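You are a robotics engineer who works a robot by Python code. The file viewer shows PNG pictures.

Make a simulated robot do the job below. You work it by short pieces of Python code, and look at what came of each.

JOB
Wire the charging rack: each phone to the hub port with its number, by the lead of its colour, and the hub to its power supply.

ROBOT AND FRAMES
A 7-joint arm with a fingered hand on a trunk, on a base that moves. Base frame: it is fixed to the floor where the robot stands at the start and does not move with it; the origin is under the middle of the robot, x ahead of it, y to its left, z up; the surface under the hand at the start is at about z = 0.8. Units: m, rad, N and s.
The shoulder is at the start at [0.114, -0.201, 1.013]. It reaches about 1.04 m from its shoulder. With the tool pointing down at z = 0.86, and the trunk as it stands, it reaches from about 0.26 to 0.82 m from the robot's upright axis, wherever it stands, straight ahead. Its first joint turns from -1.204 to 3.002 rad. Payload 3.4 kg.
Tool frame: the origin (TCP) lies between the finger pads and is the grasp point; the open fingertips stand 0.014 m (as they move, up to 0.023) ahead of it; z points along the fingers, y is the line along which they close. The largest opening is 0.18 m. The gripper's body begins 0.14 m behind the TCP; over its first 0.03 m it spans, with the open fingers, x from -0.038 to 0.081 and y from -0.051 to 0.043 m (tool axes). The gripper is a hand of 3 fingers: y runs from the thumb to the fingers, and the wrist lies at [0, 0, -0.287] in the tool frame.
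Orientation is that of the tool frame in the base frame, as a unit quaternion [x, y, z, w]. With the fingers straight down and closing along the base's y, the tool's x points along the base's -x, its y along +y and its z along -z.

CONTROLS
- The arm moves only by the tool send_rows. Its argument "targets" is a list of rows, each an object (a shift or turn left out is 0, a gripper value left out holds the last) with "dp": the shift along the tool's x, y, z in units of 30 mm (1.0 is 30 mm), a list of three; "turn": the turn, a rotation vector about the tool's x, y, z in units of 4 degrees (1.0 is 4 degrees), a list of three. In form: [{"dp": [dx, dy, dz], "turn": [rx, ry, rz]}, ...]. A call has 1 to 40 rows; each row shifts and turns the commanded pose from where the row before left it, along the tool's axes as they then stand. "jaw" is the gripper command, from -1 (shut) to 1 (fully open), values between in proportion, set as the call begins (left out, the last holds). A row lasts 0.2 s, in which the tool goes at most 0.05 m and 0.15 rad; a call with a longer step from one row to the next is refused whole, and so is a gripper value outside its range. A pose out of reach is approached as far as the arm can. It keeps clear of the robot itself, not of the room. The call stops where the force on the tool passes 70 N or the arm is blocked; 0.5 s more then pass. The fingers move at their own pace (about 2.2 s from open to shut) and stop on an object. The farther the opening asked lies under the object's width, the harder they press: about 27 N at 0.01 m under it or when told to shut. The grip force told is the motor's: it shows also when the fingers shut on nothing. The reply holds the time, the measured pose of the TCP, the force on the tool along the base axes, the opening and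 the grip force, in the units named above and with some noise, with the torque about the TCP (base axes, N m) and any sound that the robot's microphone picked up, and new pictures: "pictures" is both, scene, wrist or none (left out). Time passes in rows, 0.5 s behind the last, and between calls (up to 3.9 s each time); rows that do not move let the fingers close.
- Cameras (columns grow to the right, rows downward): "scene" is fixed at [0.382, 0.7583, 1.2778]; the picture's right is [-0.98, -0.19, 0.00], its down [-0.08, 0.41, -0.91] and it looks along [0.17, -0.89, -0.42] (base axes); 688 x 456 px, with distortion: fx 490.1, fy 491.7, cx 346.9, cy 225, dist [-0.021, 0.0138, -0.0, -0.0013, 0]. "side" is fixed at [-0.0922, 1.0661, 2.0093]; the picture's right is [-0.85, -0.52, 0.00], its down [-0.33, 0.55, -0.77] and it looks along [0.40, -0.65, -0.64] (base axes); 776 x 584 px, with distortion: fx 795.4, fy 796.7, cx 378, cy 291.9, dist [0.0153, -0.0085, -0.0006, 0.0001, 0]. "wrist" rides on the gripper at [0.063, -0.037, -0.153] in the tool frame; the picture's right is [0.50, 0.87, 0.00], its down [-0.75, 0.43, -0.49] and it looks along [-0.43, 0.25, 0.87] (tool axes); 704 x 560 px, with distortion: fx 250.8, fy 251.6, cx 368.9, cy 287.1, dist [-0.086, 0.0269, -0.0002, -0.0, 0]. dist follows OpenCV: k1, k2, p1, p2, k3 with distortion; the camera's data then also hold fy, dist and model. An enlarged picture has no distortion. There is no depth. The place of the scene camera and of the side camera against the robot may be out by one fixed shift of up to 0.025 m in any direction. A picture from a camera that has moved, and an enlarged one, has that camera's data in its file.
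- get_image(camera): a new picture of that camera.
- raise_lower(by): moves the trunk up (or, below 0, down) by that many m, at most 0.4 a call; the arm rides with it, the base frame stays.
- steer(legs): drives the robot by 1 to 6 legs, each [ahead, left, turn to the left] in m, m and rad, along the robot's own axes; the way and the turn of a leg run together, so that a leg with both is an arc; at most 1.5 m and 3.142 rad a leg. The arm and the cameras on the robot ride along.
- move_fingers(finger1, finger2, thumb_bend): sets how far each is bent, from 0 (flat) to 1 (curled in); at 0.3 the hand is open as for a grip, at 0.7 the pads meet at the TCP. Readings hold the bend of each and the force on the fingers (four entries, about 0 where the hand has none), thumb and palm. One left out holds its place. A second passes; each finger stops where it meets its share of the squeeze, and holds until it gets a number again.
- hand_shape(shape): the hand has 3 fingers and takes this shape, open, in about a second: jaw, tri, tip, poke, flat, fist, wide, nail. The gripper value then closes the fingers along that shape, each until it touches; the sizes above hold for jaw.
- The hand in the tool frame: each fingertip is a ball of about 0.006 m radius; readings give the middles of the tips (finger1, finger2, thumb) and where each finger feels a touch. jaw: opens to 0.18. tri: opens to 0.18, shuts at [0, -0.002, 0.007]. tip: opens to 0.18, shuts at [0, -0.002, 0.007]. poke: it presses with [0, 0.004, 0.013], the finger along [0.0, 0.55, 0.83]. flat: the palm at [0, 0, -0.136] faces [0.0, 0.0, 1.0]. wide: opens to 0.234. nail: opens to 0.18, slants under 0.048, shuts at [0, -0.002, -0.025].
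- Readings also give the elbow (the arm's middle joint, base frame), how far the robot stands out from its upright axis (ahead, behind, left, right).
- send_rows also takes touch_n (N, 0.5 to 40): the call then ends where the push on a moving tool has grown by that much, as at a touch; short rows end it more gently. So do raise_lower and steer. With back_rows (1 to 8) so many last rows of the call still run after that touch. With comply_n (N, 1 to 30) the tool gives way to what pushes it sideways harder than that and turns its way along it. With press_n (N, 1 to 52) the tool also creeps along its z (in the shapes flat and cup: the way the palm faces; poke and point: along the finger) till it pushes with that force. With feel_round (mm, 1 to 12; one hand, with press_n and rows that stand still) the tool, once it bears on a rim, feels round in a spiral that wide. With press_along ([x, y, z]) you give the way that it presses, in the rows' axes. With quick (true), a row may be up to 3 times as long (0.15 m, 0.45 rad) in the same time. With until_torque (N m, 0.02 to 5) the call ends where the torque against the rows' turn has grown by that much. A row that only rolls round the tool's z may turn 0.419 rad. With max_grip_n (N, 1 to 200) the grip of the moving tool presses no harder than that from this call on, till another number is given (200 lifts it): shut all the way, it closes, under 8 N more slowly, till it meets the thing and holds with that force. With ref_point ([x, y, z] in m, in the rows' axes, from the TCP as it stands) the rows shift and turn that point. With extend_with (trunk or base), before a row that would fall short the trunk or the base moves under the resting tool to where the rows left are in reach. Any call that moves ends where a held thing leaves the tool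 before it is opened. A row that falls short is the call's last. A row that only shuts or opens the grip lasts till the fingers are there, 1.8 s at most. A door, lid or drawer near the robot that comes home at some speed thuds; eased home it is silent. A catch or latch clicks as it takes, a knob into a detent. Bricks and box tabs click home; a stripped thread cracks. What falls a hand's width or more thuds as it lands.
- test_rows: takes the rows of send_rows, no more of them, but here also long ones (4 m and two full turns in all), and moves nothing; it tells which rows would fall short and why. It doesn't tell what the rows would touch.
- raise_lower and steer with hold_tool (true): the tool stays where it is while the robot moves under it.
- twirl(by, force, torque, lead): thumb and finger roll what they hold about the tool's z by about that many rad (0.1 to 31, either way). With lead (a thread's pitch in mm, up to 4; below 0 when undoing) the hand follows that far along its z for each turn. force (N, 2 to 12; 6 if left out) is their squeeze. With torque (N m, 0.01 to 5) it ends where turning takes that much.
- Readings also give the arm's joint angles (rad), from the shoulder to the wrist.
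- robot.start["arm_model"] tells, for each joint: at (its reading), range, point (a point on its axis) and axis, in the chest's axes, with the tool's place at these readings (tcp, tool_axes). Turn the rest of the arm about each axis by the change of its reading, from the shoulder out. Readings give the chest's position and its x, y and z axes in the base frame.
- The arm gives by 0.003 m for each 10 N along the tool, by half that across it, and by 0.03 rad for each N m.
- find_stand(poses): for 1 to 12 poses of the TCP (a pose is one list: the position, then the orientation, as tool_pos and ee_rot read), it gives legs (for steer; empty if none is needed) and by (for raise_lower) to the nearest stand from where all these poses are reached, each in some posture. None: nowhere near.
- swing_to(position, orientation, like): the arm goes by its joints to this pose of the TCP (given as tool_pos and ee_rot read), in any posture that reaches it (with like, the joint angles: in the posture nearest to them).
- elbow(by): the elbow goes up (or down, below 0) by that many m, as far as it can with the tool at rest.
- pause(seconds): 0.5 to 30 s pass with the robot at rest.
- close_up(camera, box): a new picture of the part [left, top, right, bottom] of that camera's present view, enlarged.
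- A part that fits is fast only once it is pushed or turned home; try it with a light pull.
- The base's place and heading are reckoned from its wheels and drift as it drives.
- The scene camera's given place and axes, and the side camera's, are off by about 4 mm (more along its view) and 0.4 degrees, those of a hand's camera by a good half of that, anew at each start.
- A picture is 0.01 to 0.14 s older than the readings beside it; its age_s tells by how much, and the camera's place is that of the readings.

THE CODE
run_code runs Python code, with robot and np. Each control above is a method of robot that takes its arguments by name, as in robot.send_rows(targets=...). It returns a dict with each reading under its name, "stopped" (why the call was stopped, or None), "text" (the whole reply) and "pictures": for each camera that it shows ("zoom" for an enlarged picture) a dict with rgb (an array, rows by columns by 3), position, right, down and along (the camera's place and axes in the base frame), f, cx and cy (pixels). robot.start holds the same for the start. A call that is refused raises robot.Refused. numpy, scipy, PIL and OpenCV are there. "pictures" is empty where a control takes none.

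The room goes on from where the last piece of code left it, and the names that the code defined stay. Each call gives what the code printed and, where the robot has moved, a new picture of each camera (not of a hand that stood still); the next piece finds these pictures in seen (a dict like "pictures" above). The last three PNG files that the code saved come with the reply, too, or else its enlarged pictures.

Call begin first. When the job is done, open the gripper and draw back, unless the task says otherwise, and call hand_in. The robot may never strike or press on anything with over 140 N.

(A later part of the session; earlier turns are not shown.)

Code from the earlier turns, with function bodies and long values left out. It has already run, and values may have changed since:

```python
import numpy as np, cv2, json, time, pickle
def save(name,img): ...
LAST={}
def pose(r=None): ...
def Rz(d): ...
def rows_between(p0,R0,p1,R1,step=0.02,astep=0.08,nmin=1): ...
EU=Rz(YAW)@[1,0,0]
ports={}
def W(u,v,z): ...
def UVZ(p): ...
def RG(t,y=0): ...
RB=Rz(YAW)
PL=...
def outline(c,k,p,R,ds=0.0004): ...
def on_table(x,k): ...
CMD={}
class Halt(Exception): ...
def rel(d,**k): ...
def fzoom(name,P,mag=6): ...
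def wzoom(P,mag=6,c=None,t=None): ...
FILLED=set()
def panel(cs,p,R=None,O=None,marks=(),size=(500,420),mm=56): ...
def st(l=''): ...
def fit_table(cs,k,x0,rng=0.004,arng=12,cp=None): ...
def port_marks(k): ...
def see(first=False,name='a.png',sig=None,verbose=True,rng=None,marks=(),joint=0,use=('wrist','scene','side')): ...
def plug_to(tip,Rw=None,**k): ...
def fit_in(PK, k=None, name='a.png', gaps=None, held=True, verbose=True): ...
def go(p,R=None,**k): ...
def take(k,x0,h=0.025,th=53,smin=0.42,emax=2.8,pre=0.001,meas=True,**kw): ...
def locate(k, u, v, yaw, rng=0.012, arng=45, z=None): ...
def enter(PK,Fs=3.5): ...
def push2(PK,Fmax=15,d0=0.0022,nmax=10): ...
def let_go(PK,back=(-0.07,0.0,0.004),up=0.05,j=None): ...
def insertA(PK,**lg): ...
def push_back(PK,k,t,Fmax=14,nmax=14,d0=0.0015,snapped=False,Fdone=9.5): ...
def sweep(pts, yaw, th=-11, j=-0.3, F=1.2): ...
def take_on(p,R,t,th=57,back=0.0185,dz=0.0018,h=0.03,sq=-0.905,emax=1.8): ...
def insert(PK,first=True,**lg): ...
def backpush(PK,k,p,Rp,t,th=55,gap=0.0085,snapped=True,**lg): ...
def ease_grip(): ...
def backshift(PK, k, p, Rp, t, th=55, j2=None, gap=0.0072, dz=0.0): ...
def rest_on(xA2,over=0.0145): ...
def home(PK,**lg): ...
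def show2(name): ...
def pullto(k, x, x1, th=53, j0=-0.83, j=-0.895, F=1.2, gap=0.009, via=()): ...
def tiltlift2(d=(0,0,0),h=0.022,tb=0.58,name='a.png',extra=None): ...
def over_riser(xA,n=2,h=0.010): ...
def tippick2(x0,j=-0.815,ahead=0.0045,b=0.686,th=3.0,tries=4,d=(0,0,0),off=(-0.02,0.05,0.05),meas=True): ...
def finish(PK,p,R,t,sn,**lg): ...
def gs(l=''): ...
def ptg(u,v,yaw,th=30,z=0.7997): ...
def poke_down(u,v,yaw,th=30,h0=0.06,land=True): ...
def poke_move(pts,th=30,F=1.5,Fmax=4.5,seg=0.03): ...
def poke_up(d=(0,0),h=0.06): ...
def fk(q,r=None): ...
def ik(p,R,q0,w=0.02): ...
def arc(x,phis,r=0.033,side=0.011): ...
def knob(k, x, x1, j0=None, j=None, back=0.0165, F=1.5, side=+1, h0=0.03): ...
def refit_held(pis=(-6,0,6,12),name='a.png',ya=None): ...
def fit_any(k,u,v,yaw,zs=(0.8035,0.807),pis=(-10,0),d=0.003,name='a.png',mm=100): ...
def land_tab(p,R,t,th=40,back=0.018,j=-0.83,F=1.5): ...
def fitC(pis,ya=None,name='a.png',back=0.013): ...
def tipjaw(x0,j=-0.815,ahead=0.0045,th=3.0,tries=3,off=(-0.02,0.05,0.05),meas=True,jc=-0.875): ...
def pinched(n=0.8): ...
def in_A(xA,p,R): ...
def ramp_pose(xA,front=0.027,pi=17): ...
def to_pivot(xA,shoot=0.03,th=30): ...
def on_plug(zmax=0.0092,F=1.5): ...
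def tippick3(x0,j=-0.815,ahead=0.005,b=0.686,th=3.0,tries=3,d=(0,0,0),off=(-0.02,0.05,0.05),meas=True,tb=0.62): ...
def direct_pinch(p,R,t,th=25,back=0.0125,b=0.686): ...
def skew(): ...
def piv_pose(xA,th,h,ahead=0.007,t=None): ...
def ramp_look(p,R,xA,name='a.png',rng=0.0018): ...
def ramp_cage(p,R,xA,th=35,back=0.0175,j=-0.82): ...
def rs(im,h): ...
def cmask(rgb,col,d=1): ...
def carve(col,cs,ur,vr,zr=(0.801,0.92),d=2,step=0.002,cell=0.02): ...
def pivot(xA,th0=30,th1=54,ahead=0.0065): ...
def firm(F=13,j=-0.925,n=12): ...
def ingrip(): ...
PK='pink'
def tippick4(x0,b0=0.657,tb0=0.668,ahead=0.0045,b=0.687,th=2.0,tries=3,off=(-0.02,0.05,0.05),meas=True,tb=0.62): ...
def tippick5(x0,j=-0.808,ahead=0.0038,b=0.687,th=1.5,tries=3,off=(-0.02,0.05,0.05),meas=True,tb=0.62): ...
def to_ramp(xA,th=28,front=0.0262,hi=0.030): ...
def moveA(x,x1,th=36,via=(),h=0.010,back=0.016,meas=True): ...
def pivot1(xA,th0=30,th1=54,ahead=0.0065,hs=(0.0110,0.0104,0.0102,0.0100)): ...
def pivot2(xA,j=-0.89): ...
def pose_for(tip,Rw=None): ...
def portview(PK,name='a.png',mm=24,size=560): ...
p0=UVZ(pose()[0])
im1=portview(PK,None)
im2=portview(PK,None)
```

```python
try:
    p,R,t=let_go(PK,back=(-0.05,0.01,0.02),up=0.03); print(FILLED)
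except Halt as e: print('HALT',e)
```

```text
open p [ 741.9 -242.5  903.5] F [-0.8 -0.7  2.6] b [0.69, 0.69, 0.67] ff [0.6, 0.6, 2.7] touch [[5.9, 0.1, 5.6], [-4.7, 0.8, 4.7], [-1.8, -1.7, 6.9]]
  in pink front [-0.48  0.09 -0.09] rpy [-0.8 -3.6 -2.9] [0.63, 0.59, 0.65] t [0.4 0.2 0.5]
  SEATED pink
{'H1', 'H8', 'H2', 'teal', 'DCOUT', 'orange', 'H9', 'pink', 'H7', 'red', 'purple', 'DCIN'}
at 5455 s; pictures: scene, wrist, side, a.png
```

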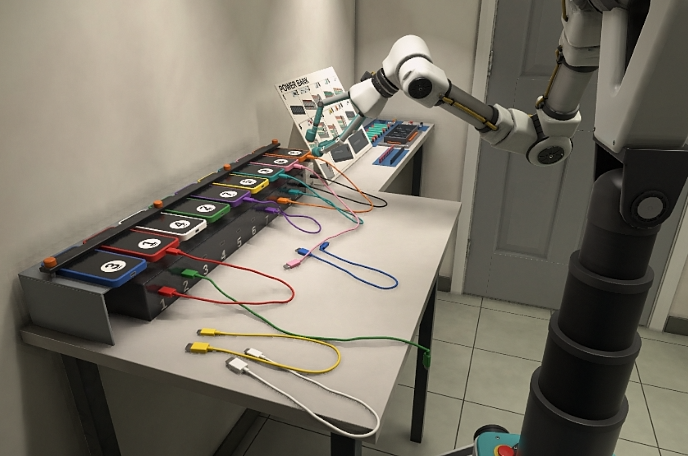

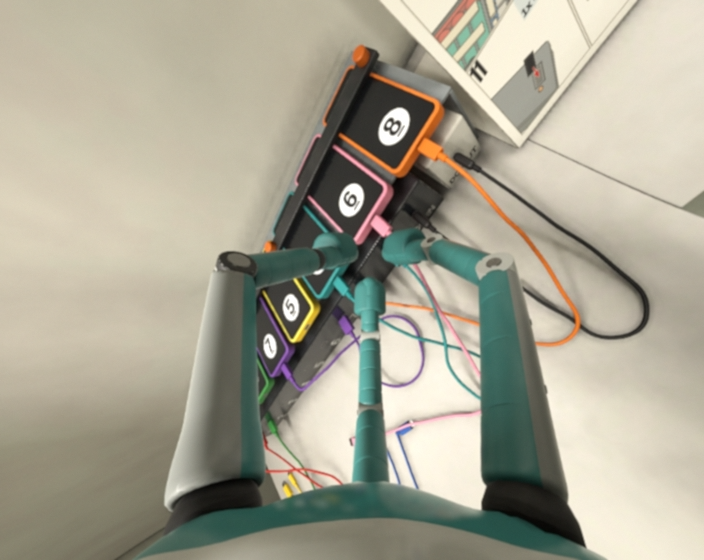

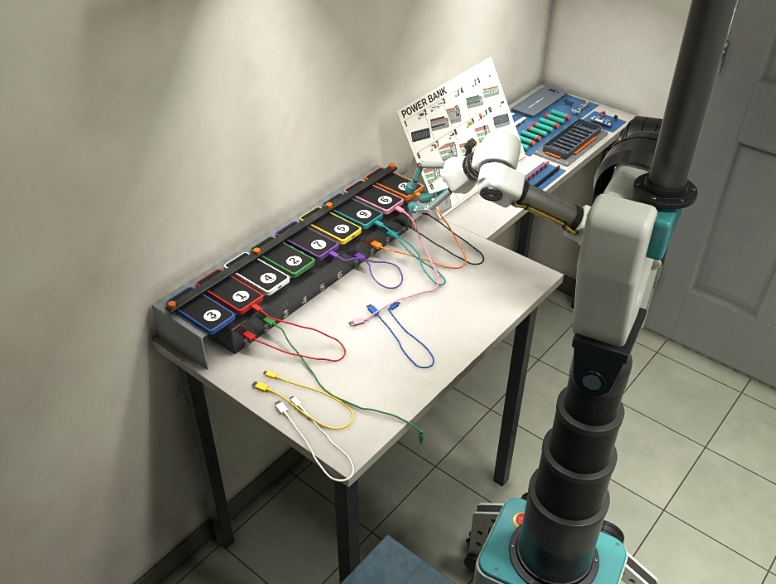

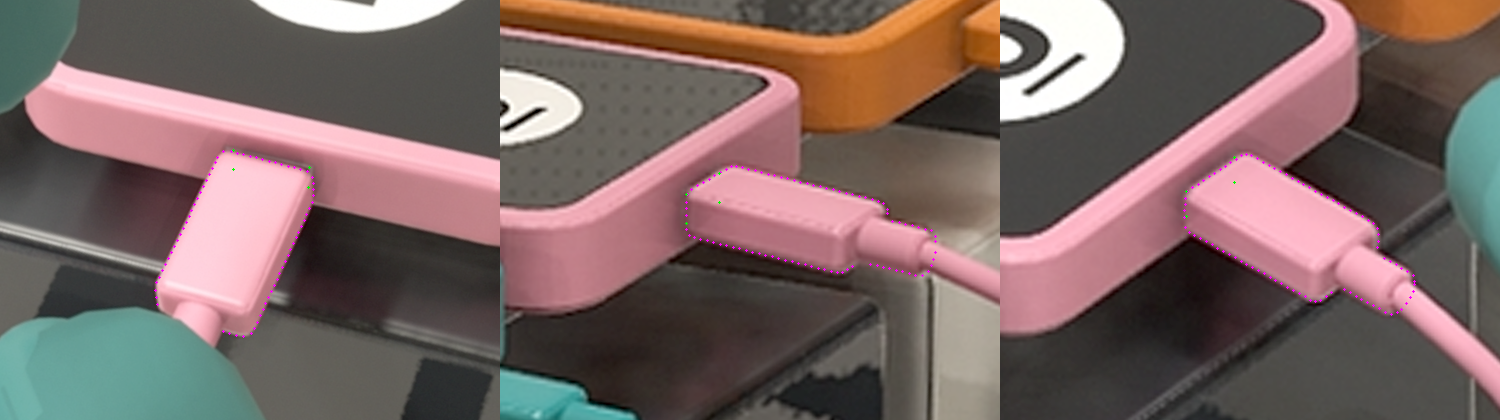

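```python
try:
    p,R,t=backpush(PK,'C',p,R,t,back=(-0.04,0.01,0.02),up=0.03)
except Halt as e: print('HALT',e)
```

```text
astride [ 0.6  0.4 -0.7]
  narrowed x [ 8.1 -7.9] h [97.2 98.6] p [ 723.9 -240.5  904.8] F [-0.9 -0.2  0. ] b [0.69, 0.69, 0.69] ff [1.5, 1.4, 0.0] touch [[3.2, 3.9, 8.3], [-3.4, 4.0, 7.2], None]
!! stopped in row 1: the held thing left the tool; the commanded pose is now the measured one
STOPPED: stopped in row 1: the held thing left the tool; the commanded pose is now the measured one
  push (u,v,z,F,x) [(-29.6, 0.8, -0.9, -1.3, 8.2), (-27.6, 2.0, 0.1, -1.7, 8.4), (-26.6, 0.5, -1.9, -4.0, 8.8), (-24.7, 0.2, -1.3, -3.9, 9.6), (-24.5, 1.1, 0.5, -5.7, 9.8), (-20.9, -0.3, 0.5, -4.3, 10.2), (-21.4, -0.3, 0.1, -5.6, 9.7), (-22.2, 0.7, -0.1, -6.2, 9.9), (-19.4, 0.6, -0.1, -7.5, 10.1)] SNAP
  end p [ 735.9 -242.1  905.5] F [-7.5 -1.2 -0.2] b [0.68, 0.68, 0.69] ff [11.0, 9.3, 0.1] touch [[5.9, 5.0, 7.3], [-6.1, 5.9, 7.0], None]
  open p [ 733.4 -243.8  905.1] F [-0.2 -0.1 -0. ] b [0.66, 0.66, 0.66] ff [0.1, 0.0, 0.0] touch []
  in pink front [-0.23 -0.   -0.17] rpy [-0.  -5.5 -1.5] [0.6, 0.6, 0.66] t [-0.3  0.9  0.7]
  SEATED pink
at 5492 s; pictures: scene, wrist, side, a.png
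```

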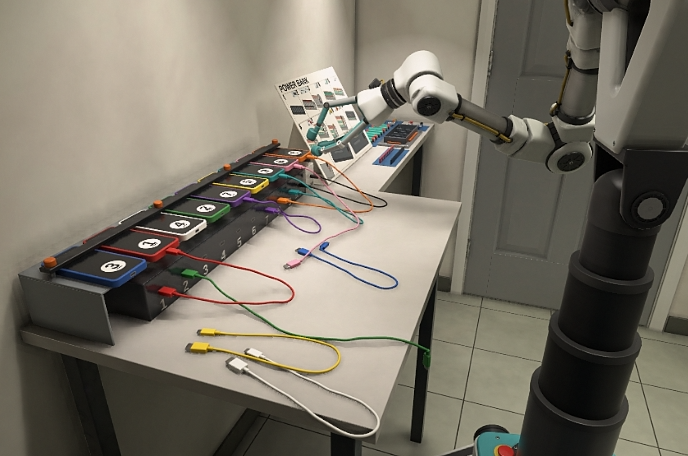

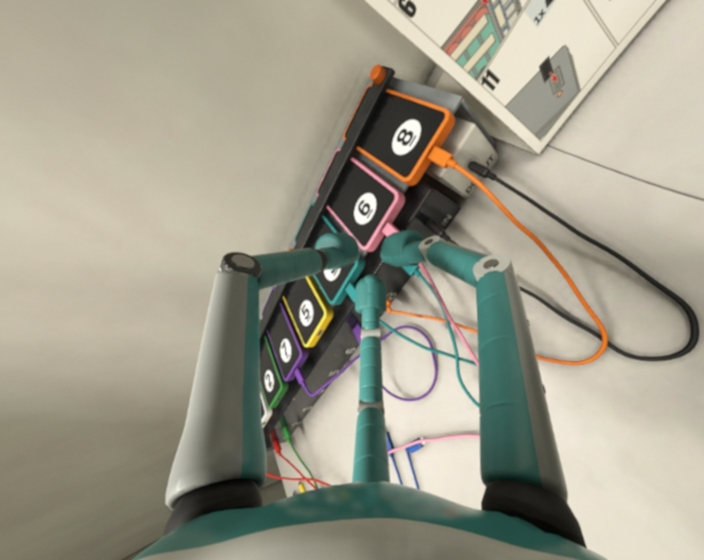

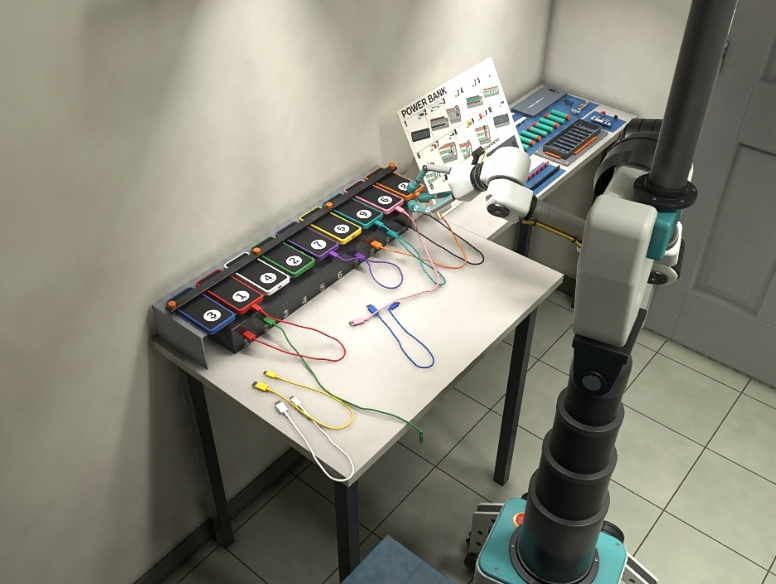

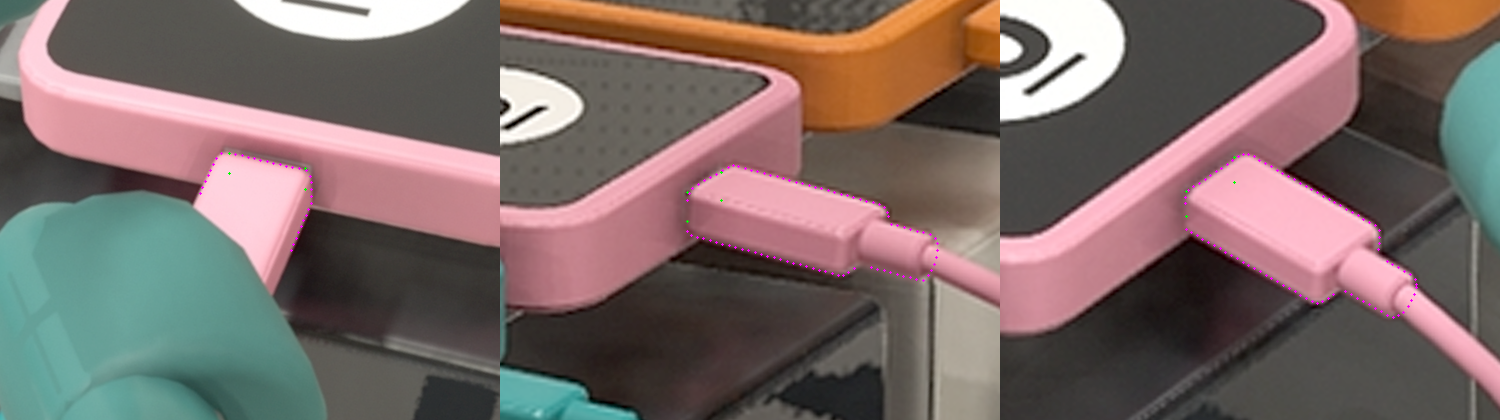

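```python
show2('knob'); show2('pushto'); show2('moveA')
try:
    go(W(0.66,-0.10,0.97),RG(45,15),step=0.015,w=0)
    go(W(0.63,0.0,0.90),RG(40,35),step=0.015)
    xP,s=locate('A',0.64,0.055,70,0.02,25)
    xA,s2=locate('A',0.632,0.003,-16,0.006,12)
    save('a.png',wzoom(W(0.63,0.01,0.803),2.5)['rgb']); print(LAST['joint angles'])
except Halt as e: print('HALT',e)
```

```text
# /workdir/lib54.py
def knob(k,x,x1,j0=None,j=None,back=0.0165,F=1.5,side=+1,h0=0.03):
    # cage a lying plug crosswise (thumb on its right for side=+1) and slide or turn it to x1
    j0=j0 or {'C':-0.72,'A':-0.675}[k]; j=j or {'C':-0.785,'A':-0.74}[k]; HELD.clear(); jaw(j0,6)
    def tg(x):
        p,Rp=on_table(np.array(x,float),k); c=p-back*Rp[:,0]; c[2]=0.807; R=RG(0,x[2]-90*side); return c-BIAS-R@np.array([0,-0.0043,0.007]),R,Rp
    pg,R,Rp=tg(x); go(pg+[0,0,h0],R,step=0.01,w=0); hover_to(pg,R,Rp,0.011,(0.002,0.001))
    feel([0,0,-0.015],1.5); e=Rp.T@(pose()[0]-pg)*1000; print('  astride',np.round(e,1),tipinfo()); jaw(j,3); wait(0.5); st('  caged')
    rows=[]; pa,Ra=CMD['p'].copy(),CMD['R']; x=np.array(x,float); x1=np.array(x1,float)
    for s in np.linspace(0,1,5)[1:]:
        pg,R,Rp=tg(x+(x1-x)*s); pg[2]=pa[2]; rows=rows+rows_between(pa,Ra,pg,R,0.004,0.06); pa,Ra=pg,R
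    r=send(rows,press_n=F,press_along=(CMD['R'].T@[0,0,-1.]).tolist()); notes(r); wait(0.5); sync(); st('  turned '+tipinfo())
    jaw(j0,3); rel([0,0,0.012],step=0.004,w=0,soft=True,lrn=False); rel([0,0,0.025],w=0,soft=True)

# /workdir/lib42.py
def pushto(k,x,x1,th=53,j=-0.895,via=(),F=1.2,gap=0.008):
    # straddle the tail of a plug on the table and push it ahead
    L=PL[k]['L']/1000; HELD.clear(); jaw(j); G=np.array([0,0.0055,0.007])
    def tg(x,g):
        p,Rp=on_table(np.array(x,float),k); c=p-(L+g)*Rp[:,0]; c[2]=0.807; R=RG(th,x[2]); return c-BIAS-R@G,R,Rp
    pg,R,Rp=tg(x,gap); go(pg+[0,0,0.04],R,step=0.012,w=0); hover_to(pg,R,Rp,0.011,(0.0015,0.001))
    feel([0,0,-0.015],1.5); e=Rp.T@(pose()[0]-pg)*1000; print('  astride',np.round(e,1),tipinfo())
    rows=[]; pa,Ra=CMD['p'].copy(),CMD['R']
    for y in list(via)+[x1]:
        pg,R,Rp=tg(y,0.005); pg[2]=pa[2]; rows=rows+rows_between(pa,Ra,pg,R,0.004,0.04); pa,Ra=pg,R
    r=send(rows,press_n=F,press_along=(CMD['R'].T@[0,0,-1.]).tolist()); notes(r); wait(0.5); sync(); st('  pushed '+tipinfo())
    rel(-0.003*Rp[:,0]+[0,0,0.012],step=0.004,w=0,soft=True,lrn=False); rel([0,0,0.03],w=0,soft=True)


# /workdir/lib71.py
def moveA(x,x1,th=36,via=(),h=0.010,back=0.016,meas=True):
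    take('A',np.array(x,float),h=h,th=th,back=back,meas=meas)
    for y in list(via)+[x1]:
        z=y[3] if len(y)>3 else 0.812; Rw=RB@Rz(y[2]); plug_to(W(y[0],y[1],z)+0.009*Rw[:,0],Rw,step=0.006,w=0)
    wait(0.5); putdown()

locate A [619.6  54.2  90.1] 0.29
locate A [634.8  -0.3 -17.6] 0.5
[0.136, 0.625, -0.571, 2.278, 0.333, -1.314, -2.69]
at 5498 s; pictures: scene, wrist, side, a.png
```

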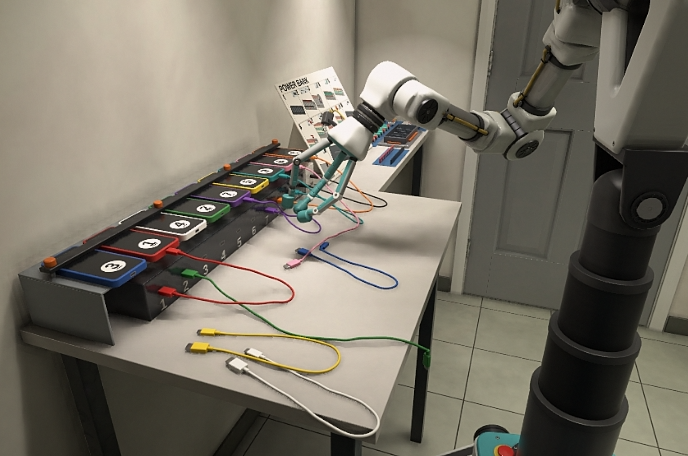

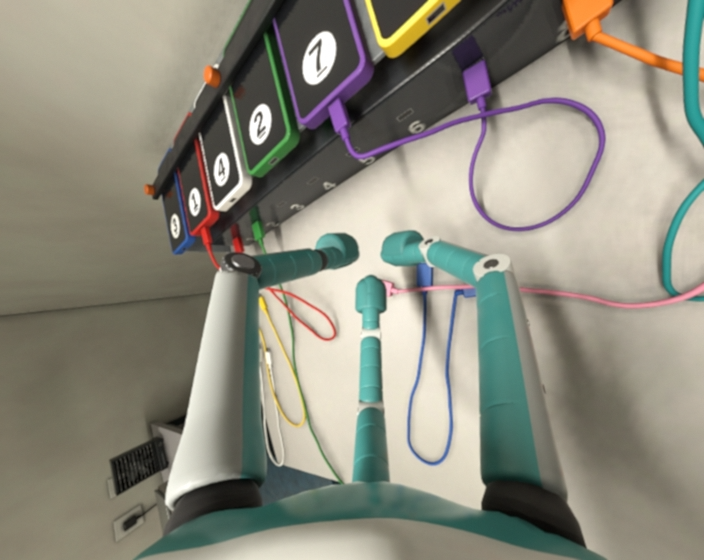

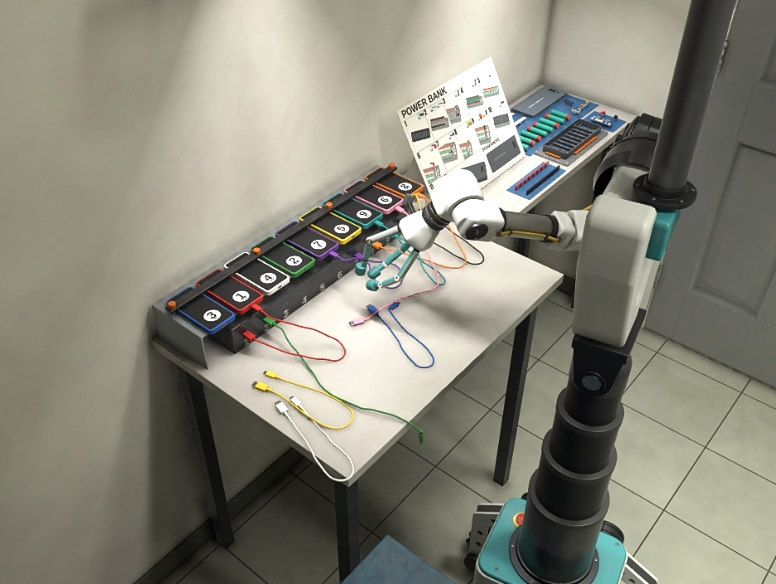

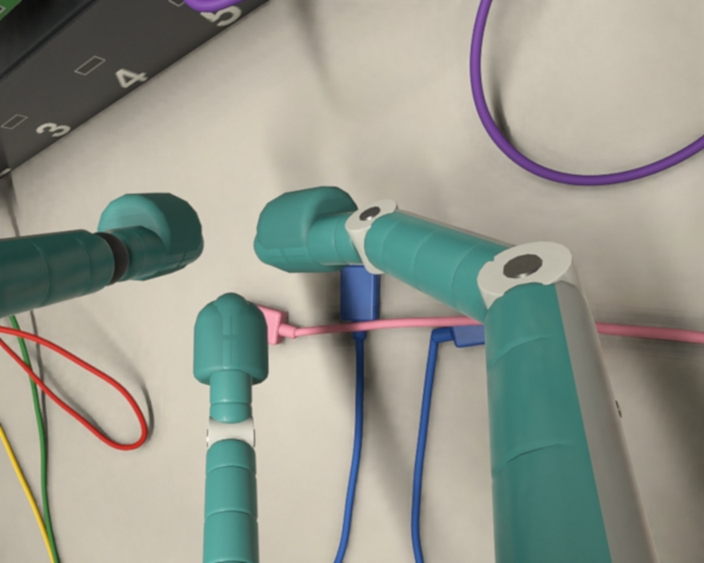

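```python
g=W(0.625,0.045,0.803); cs=[fzoom('scene',g),fzoom('side',g)]
xP,s=fit_table(cs,'A',[0.63,0.055,65],0.015,25); print(xP,s)
pa,Ra=on_table(xP,'A')
save('a.png',panel(cs,pa-0.01*Ra[:,0],Ra,[(outline(c,'A',pa,Ra)[0]+[0.01,0,0],) for c in cs],mm=90))
```

```text
[ 0.629   0.0668 64.1724] 0.5790555054818418
at 5498 s; pictures: a.png
```

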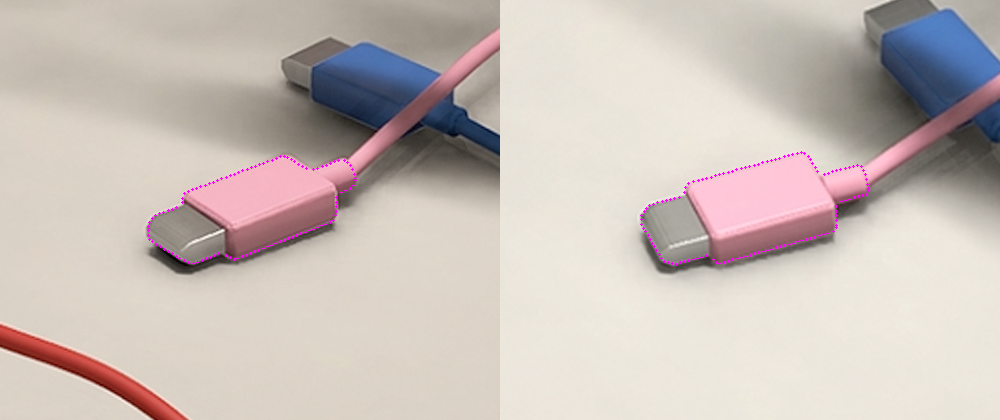

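```python
def reach(*poses):
    pa,Ra=CMD['p'],CMD['R']; rows=[]
    for p,R in poses: rows+=rows_between(pa,Ra,p,R,0.05,0.15); pa,Ra=p,R
    return robot.test_rows(targets=rows)['text'].split('\n')[0][:400]
pa,Ra=on_table(xP,'A'); g=pa-0.018*Ra[:,0]+[0,0,0.012]
for th,y in ((53,64),(53,58),(45,64)):
    print(th,y,reach((g+[0,0,0.05],RG(th,y)),(g,RG(th,y))))
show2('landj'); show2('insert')
```

```text
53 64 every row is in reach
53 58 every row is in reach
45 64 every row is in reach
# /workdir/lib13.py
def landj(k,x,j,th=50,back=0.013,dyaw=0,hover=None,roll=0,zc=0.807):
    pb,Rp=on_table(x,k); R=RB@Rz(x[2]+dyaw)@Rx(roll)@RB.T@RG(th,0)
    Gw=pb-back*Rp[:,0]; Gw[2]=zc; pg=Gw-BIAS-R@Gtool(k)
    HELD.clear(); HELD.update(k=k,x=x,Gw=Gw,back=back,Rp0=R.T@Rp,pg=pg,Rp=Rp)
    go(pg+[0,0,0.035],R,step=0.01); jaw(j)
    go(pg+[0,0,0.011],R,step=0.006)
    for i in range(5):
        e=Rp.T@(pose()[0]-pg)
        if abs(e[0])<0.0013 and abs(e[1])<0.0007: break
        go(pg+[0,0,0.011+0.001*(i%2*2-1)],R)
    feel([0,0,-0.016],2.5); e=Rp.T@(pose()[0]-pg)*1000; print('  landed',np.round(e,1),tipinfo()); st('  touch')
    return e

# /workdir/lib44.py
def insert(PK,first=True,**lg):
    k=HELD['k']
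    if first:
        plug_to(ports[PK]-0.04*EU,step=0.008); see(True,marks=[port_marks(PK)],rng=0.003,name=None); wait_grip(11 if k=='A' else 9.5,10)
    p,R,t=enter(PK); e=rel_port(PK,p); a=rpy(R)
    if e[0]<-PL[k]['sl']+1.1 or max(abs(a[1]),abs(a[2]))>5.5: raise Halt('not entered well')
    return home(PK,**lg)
at 5498 s; pictures: scene, wrist, side
```

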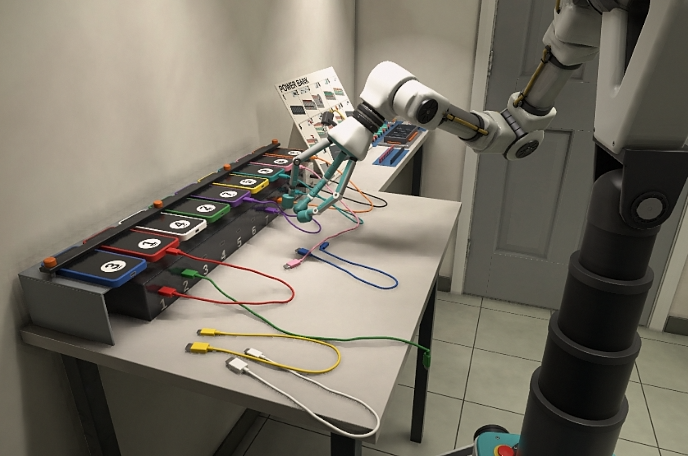

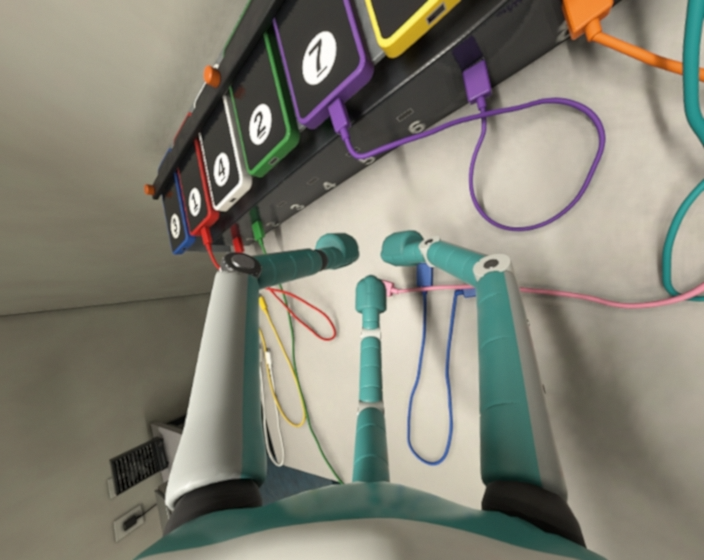

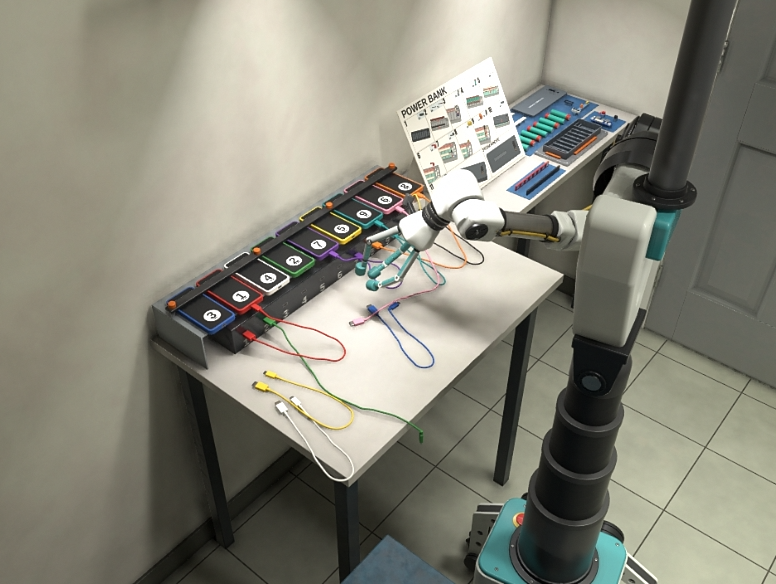

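```python
PK='H6'
try:
    out=take('A',xP,back=0.018); ingrip(); gs('held'); print(LAST['joint angles'])
except Halt as e: print('HALT',e)
```

```text
fit A [628.6  65.2  61.6] 0.54
  landed [-0.5 -0.8  0.7] x [ 12.7 -14.7] h [8.2 6.5]
  touch p [620.   47.5 817.7] F [0.7 0.2 2. ] b [0.66, 0.66, 0.66] ff [2.5, 0.6, 0.0] touch [[26.8, 20.4, -10.4], [-7.4, 7.7, 7.2], None]
  sq x [ 13.5 -13.3] h [7.1 7. ] p [619.   48.  816.4] F [ 0.2 -0.1  1.7] b [0.66, 0.66, 0.67] ff [2.9, 3.0, 0.0] touch [[9.9, 7.8, 6.7], [-8.9, 7.3, 9.2], None]
  lifted p [619.1  47.9 840.5] F [ 0.  -0.2  0.3] b [0.67, 0.67, 0.67] ff [6.9, 6.8, 0.1] touch [[7.2, 5.9, 6.6], [-7.6, 5.3, 6.7], None]
  t [0.7 0.1 0.1] 4 tip [634.56  74.6  827.47] rpy [ 2.3  0.9 61.6] slip [1.5 0.6 0.1] [0.45, 0.51, 0.52]
  grip in plug frame [-20.   -0.5   2.9]
  grip [-20.   -0.5   2.9] 53.9
held x [ 12.8 -12.4] y [  7.    7.2 -13.3] ff [7.9, 7.8, 0.0] w 0.0121 touch [[7.0, 7.5, 8.4], [-8.4, 6.7, 8.2], None]
[0.527, 1.03, -1.272, 2.03, 0.415, -0.368, -2.665]
at 5520 s; pictures: scene, wrist, side, a.png
```

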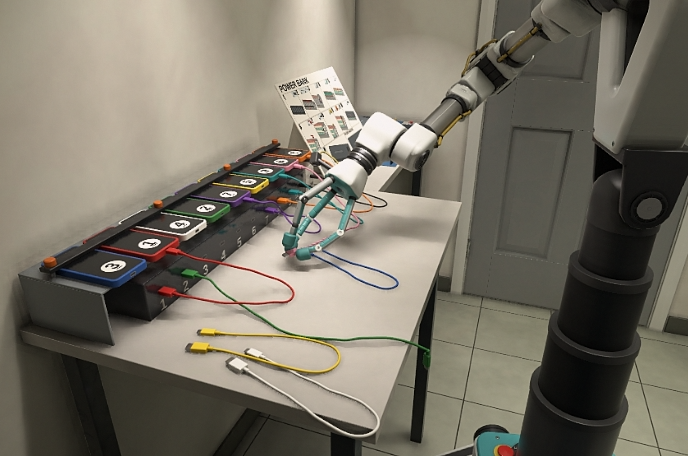

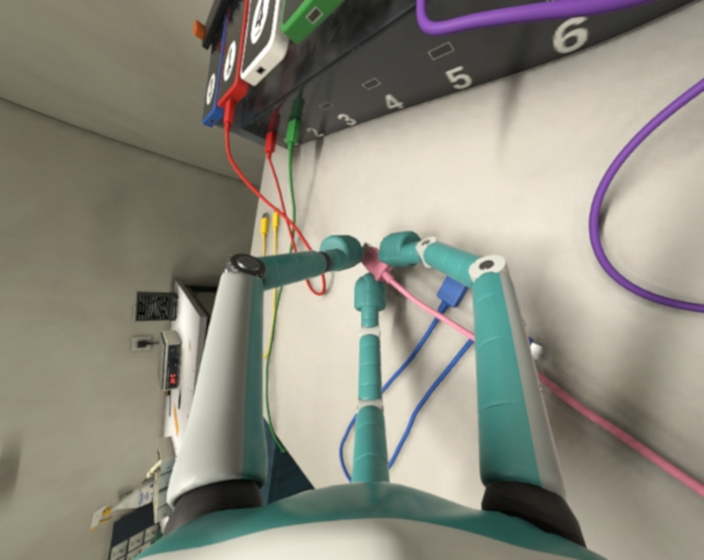

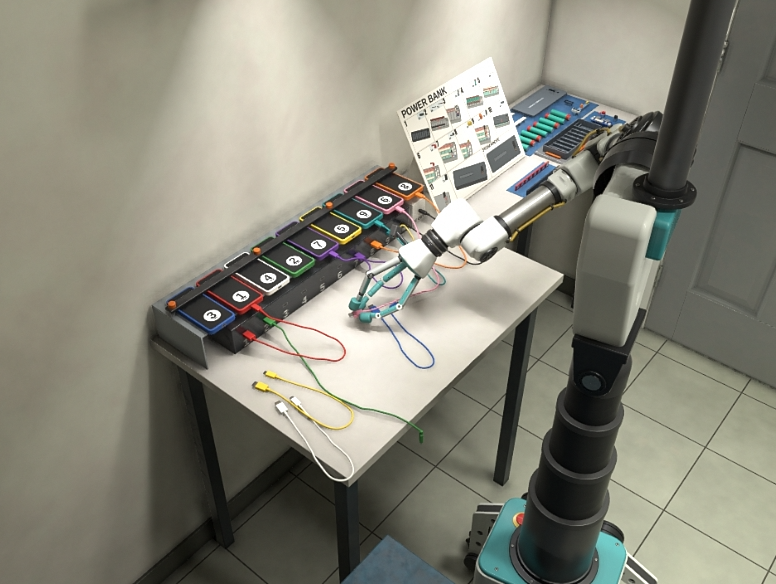

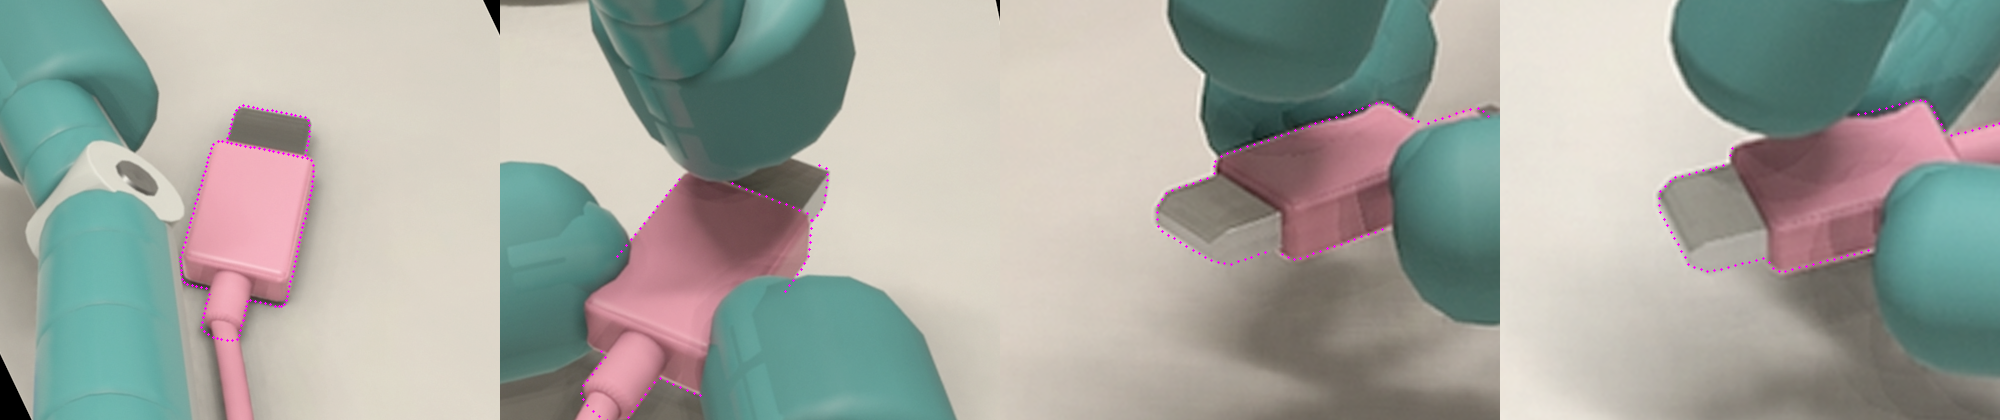

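```python
try:
    plug_to(W(0.64,0.04,0.86),RB@Rz(45),step=0.008,w=0); pinched()
    plug_to(W(0.665,-0.02,0.855),RB@Rz(10),step=0.008,w=0); pinched()
    plug_to(W(0.69,-0.033,0.84),step=0.006,w=0.5); pinched(); gs('near')
    p,R,tip=see(True,marks=[port_marks(PK)],rng=0.003); ingrip()
except Halt as e: print('HALT',e)
```

```text
near x [ 11.7 -11.3] y [  6.9   6.6 -13.3] ff [12.0, 11.9, 0.0] w 0.0125 touch [[7.9, 6.4, 6.2], [-7.9, 7.3, 7.0], None]
  t [0.6 0.1 2.4] 3 tip [687.76 -32.5  839.35] rpy [-0.5 -0.4  0.8] slip [-1.5 -0.  -2.3] [0.45, 0.54, 0.54]
  grip [-18.5  -0.1   5.4] 53.4
at 5526 s; pictures: scene, wrist, side, a.png
```

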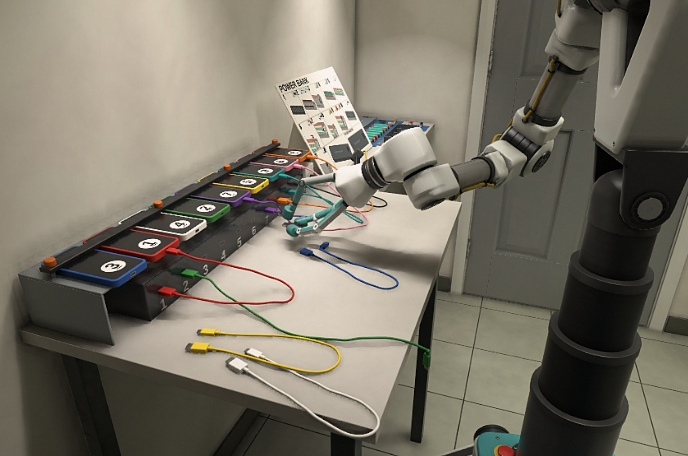

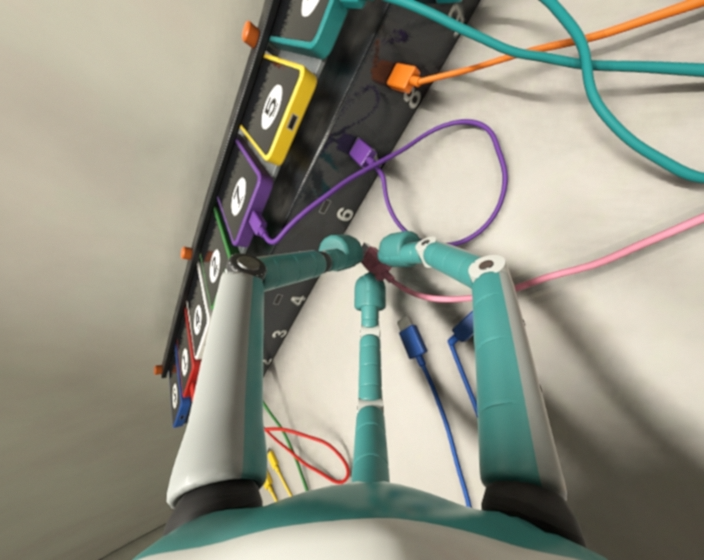

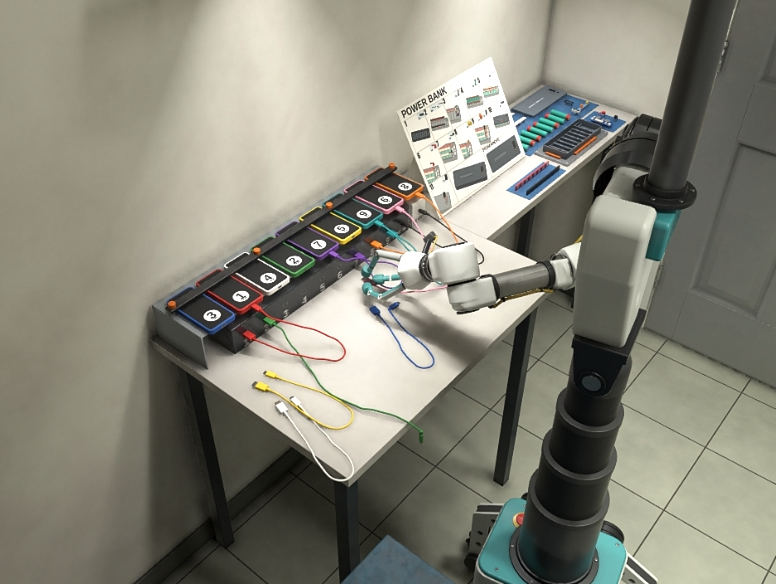

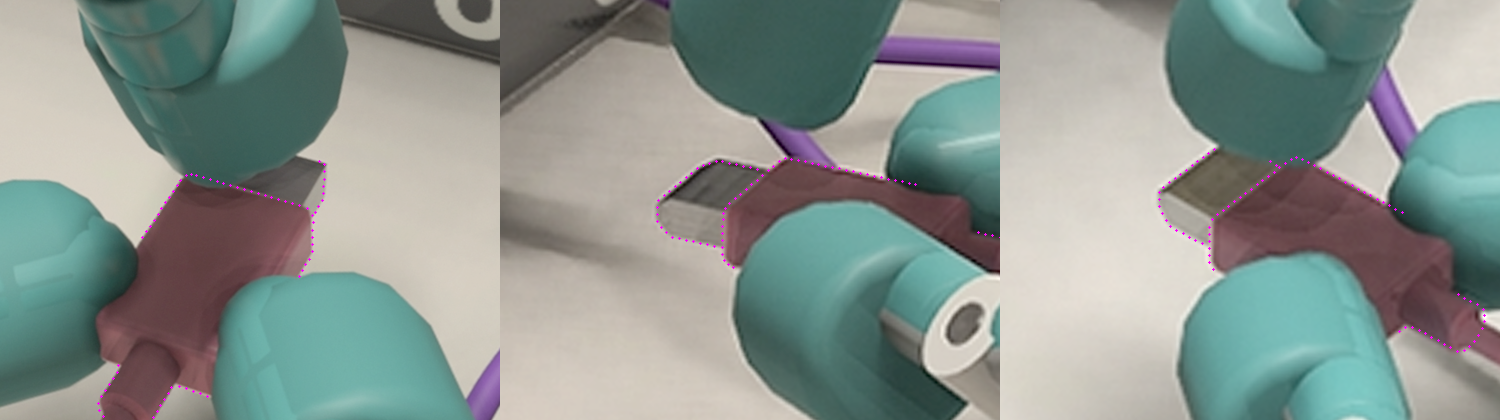

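```python
try:
    plug_to(ports[PK]-0.035*EU,step=0.006,touch_n=3); st('near'); see(False,marks=[port_marks(PK)],name=None)
    out=insert(PK,first=False,back=(-0.07,0.012,0.004),up=0.05)
except Halt as e: print('HALT',e)
```

```text
near p [693.7 -32.1 853.9] F [-0.4 -0.2 -0.2] b [0.67, 0.67, 0.67] ff [12.4, 12.3, 0.0] touch [[7.8, 6.5, 7.4], [-8.0, 6.3, 7.5], None]
  t [ 1.6 -0.1  1.6] 3 tip [724.53 -32.78 840.02] rpy [-2.5  0.4 -1.4] slip [-0.4 -0.4  0.3] [0.4, 0.38, 0.52]
  t [0.2 0.2 0.9] 4 tip [746.97 -32.95 840.59] rpy [ 1.6 -1.5  0. ] slip [1.6 0.8 1.9] [0.41, 0.43, 0.41]
  approach [-3.73  1.67 -0.18] tries 3
  t [-0.2  0.5  0.6] 4 tip [754.67 -32.55 838.61] rpy [-0.2  0.1  0.8] slip [ 0.3 -1.8 -0.2] [0.41, 0.4, 0.4]
  before [-3.82  0.25 -0.69]
  approach [-4.91  1.12 -1.02] tries 4
  creep [(-2.3, -0.3, -0.7, -0.6), (-0.2, -0.6, 1.2, -1.0), (0.7, -0.7, 1.1, -0.9), (1.8, 1.0, -0.3, -2.3), (2.8, -0.6, -0.2, -3.3), (2.7, -1.0, -0.8, -4.7)]
  crept p [730.5 -33.4 852.1] F [-4.7 -0.   0.7] b [0.67, 0.67, 0.67] ff [18.1, 17.8, 0.0] touch [[8.2, 6.4, 6.7], [-8.0, 6.2, 7.0], None]
  in H6 front [-6.89  0.72 -0.01] rpy [ 0.   0.  -1.5] [0.44, 0.42, 0.43] t [-0.8  0.5  1.1]
!! heard: snap
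  push [(-6.4, -6.7, 0.1), (-6.0, -6.6, 0.0), (-3.7, -9.7, 0.0), (-1.8, -13.2, 0.1), (0.0, -10.8, 0.6), (0.3, -12.5, 2.9)] SNAP
  end p [737.6 -32.4 854.3] F [-12.6   0.1   0.8] b [0.67, 0.67, 0.67] ff [18.2, 17.5, 4.4] touch [[6.8, 7.7, 6.4], [-7.9, 7.2, 7.2], [-3.2, -13.1, 13.7]]
  in H6 front [-0.19  0.38  0.3 ] rpy [ 0.7  4.5 -2.2] [0.41, 0.39, 0.34] t [ 0.8 -0.1  0.8]
  opened p [733.5 -33.6 853.7] F [-5.9 -0.3 -2.2] b [0.66, 0.66, 0.66] ff [1.0, 1.0, 5.7] touch [[8.2, 7.5, 7.0], [-8.2, 8.0, 6.7], [-2.1, -18.7, 15.6]]
  astride [ 1.8 -0.4  0.8]
  narrowed x [ 8.5 -7. ] h [38.9 39.5] p [723.8 -32.5 846.4] F [-4.6 -0.7  0. ] b [0.69, 0.69, 0.68] ff [9.9, 8.0, 4.5] touch [[8.7, 3.0, 11.9], [-5.9, 2.9, 9.8], [0.5, -2.4, 7.3]]
!! stopped in row 1: the held thing left the tool; the commanded pose is now the measured one
STOPPED: stopped in row 1: the held thing left the tool; the commanded pose is now the measured one
  push (u,v,z,F,x) [(-31.7, 0.1, -1.5, -5.6, 8.8), (-30.1, -1.6, -0.7, -6.8, 9.9), (-28.1, 0.2, -0.9, -8.3, 9.6), (-27.8, 1.1, -2.0, -10.2, 10.0)] SNAP
  end p [727.4 -32.2 845.7] F [-10.2  -2.1  -1.2] b [0.68, 0.68, 0.68] ff [10.5, 1.2, 0.0] touch [[8.8, 3.1, 8.5], [-6.2, 3.3, 10.6], None]
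  open p [725.5 -33.9 845.6] F [-0.3 -0.1 -0.1] b [0.66, 0.66, 0.67] ff [0.1, 0.0, 0.1] touch []
  in H6 front [0.31 0.18 0.12] rpy [-0.7  0.8  0.5] [0.58, 0.61, 0.62] t [ 0.7 -1.   0.1]
  SEATED H6
at 5592 s; pictures: scene, wrist, side, a.png
```

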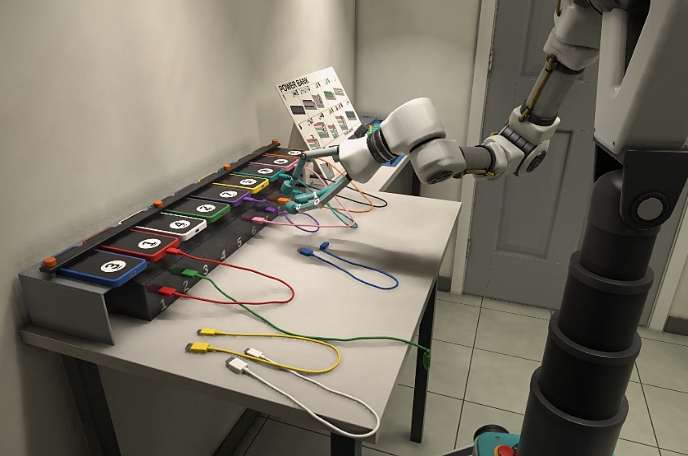

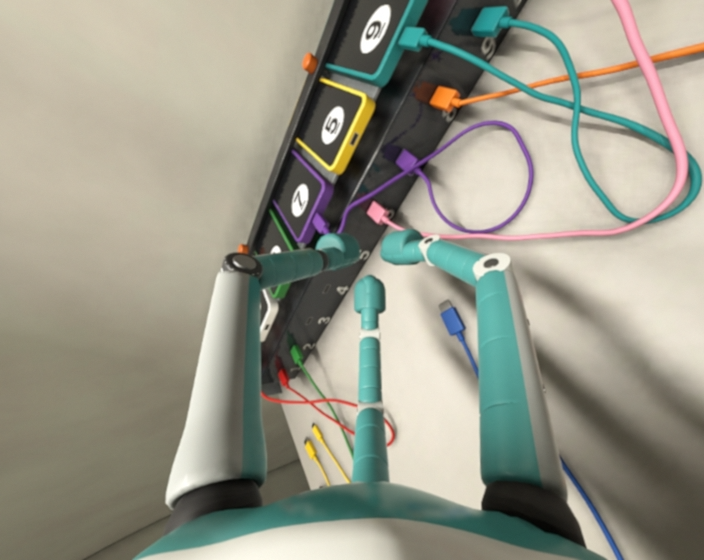

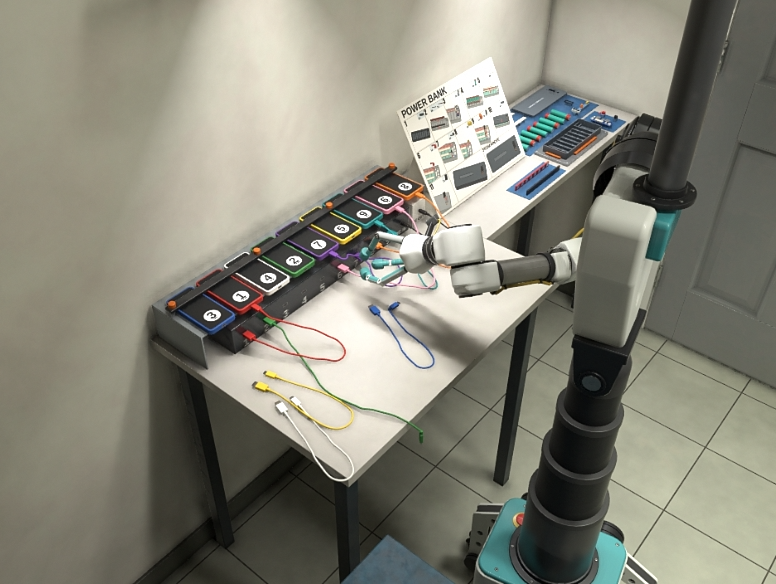

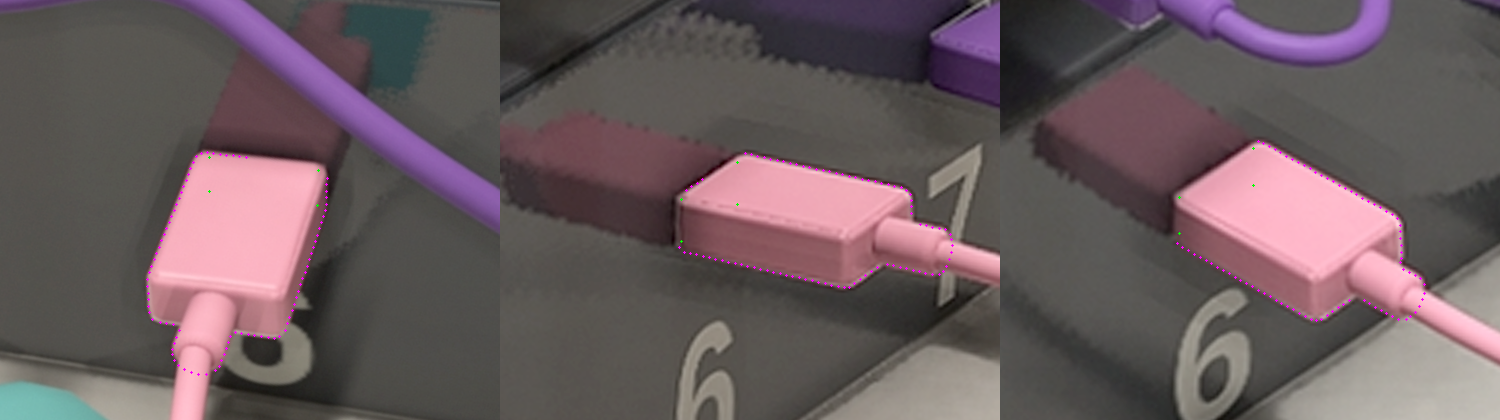

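```python
PK='yellow'
try:
    go(W(0.64,0.02,0.96),RG(35,0),step=0.015,w=0)
    go(W(0.63,0.22,0.96),RG(15,5),step=0.02,w=0)
    go(W(0.635,0.365,0.89),RG(5,10),step=0.015)
    xC,s=locate('C',0.665,0.298,10,0.012,30)
    xY,s2=locate('A',0.655,0.334,10,0.012,30)
    save('a.png',wzoom(W(0.63,0.31,0.803),2.2)['rgb']); print(LAST['joint angles'])
except Halt as e: print('HALT',e)
```

```text
locate C [665.6 296.8  14. ] 0.66
locate A [656.1 333.4  13.2] 0.61
[1.143, -0.276, -1.283, 0.934, 0.913, -1.593, -1.979]
at 5600 s; pictures: scene, wrist, side, a.png
```

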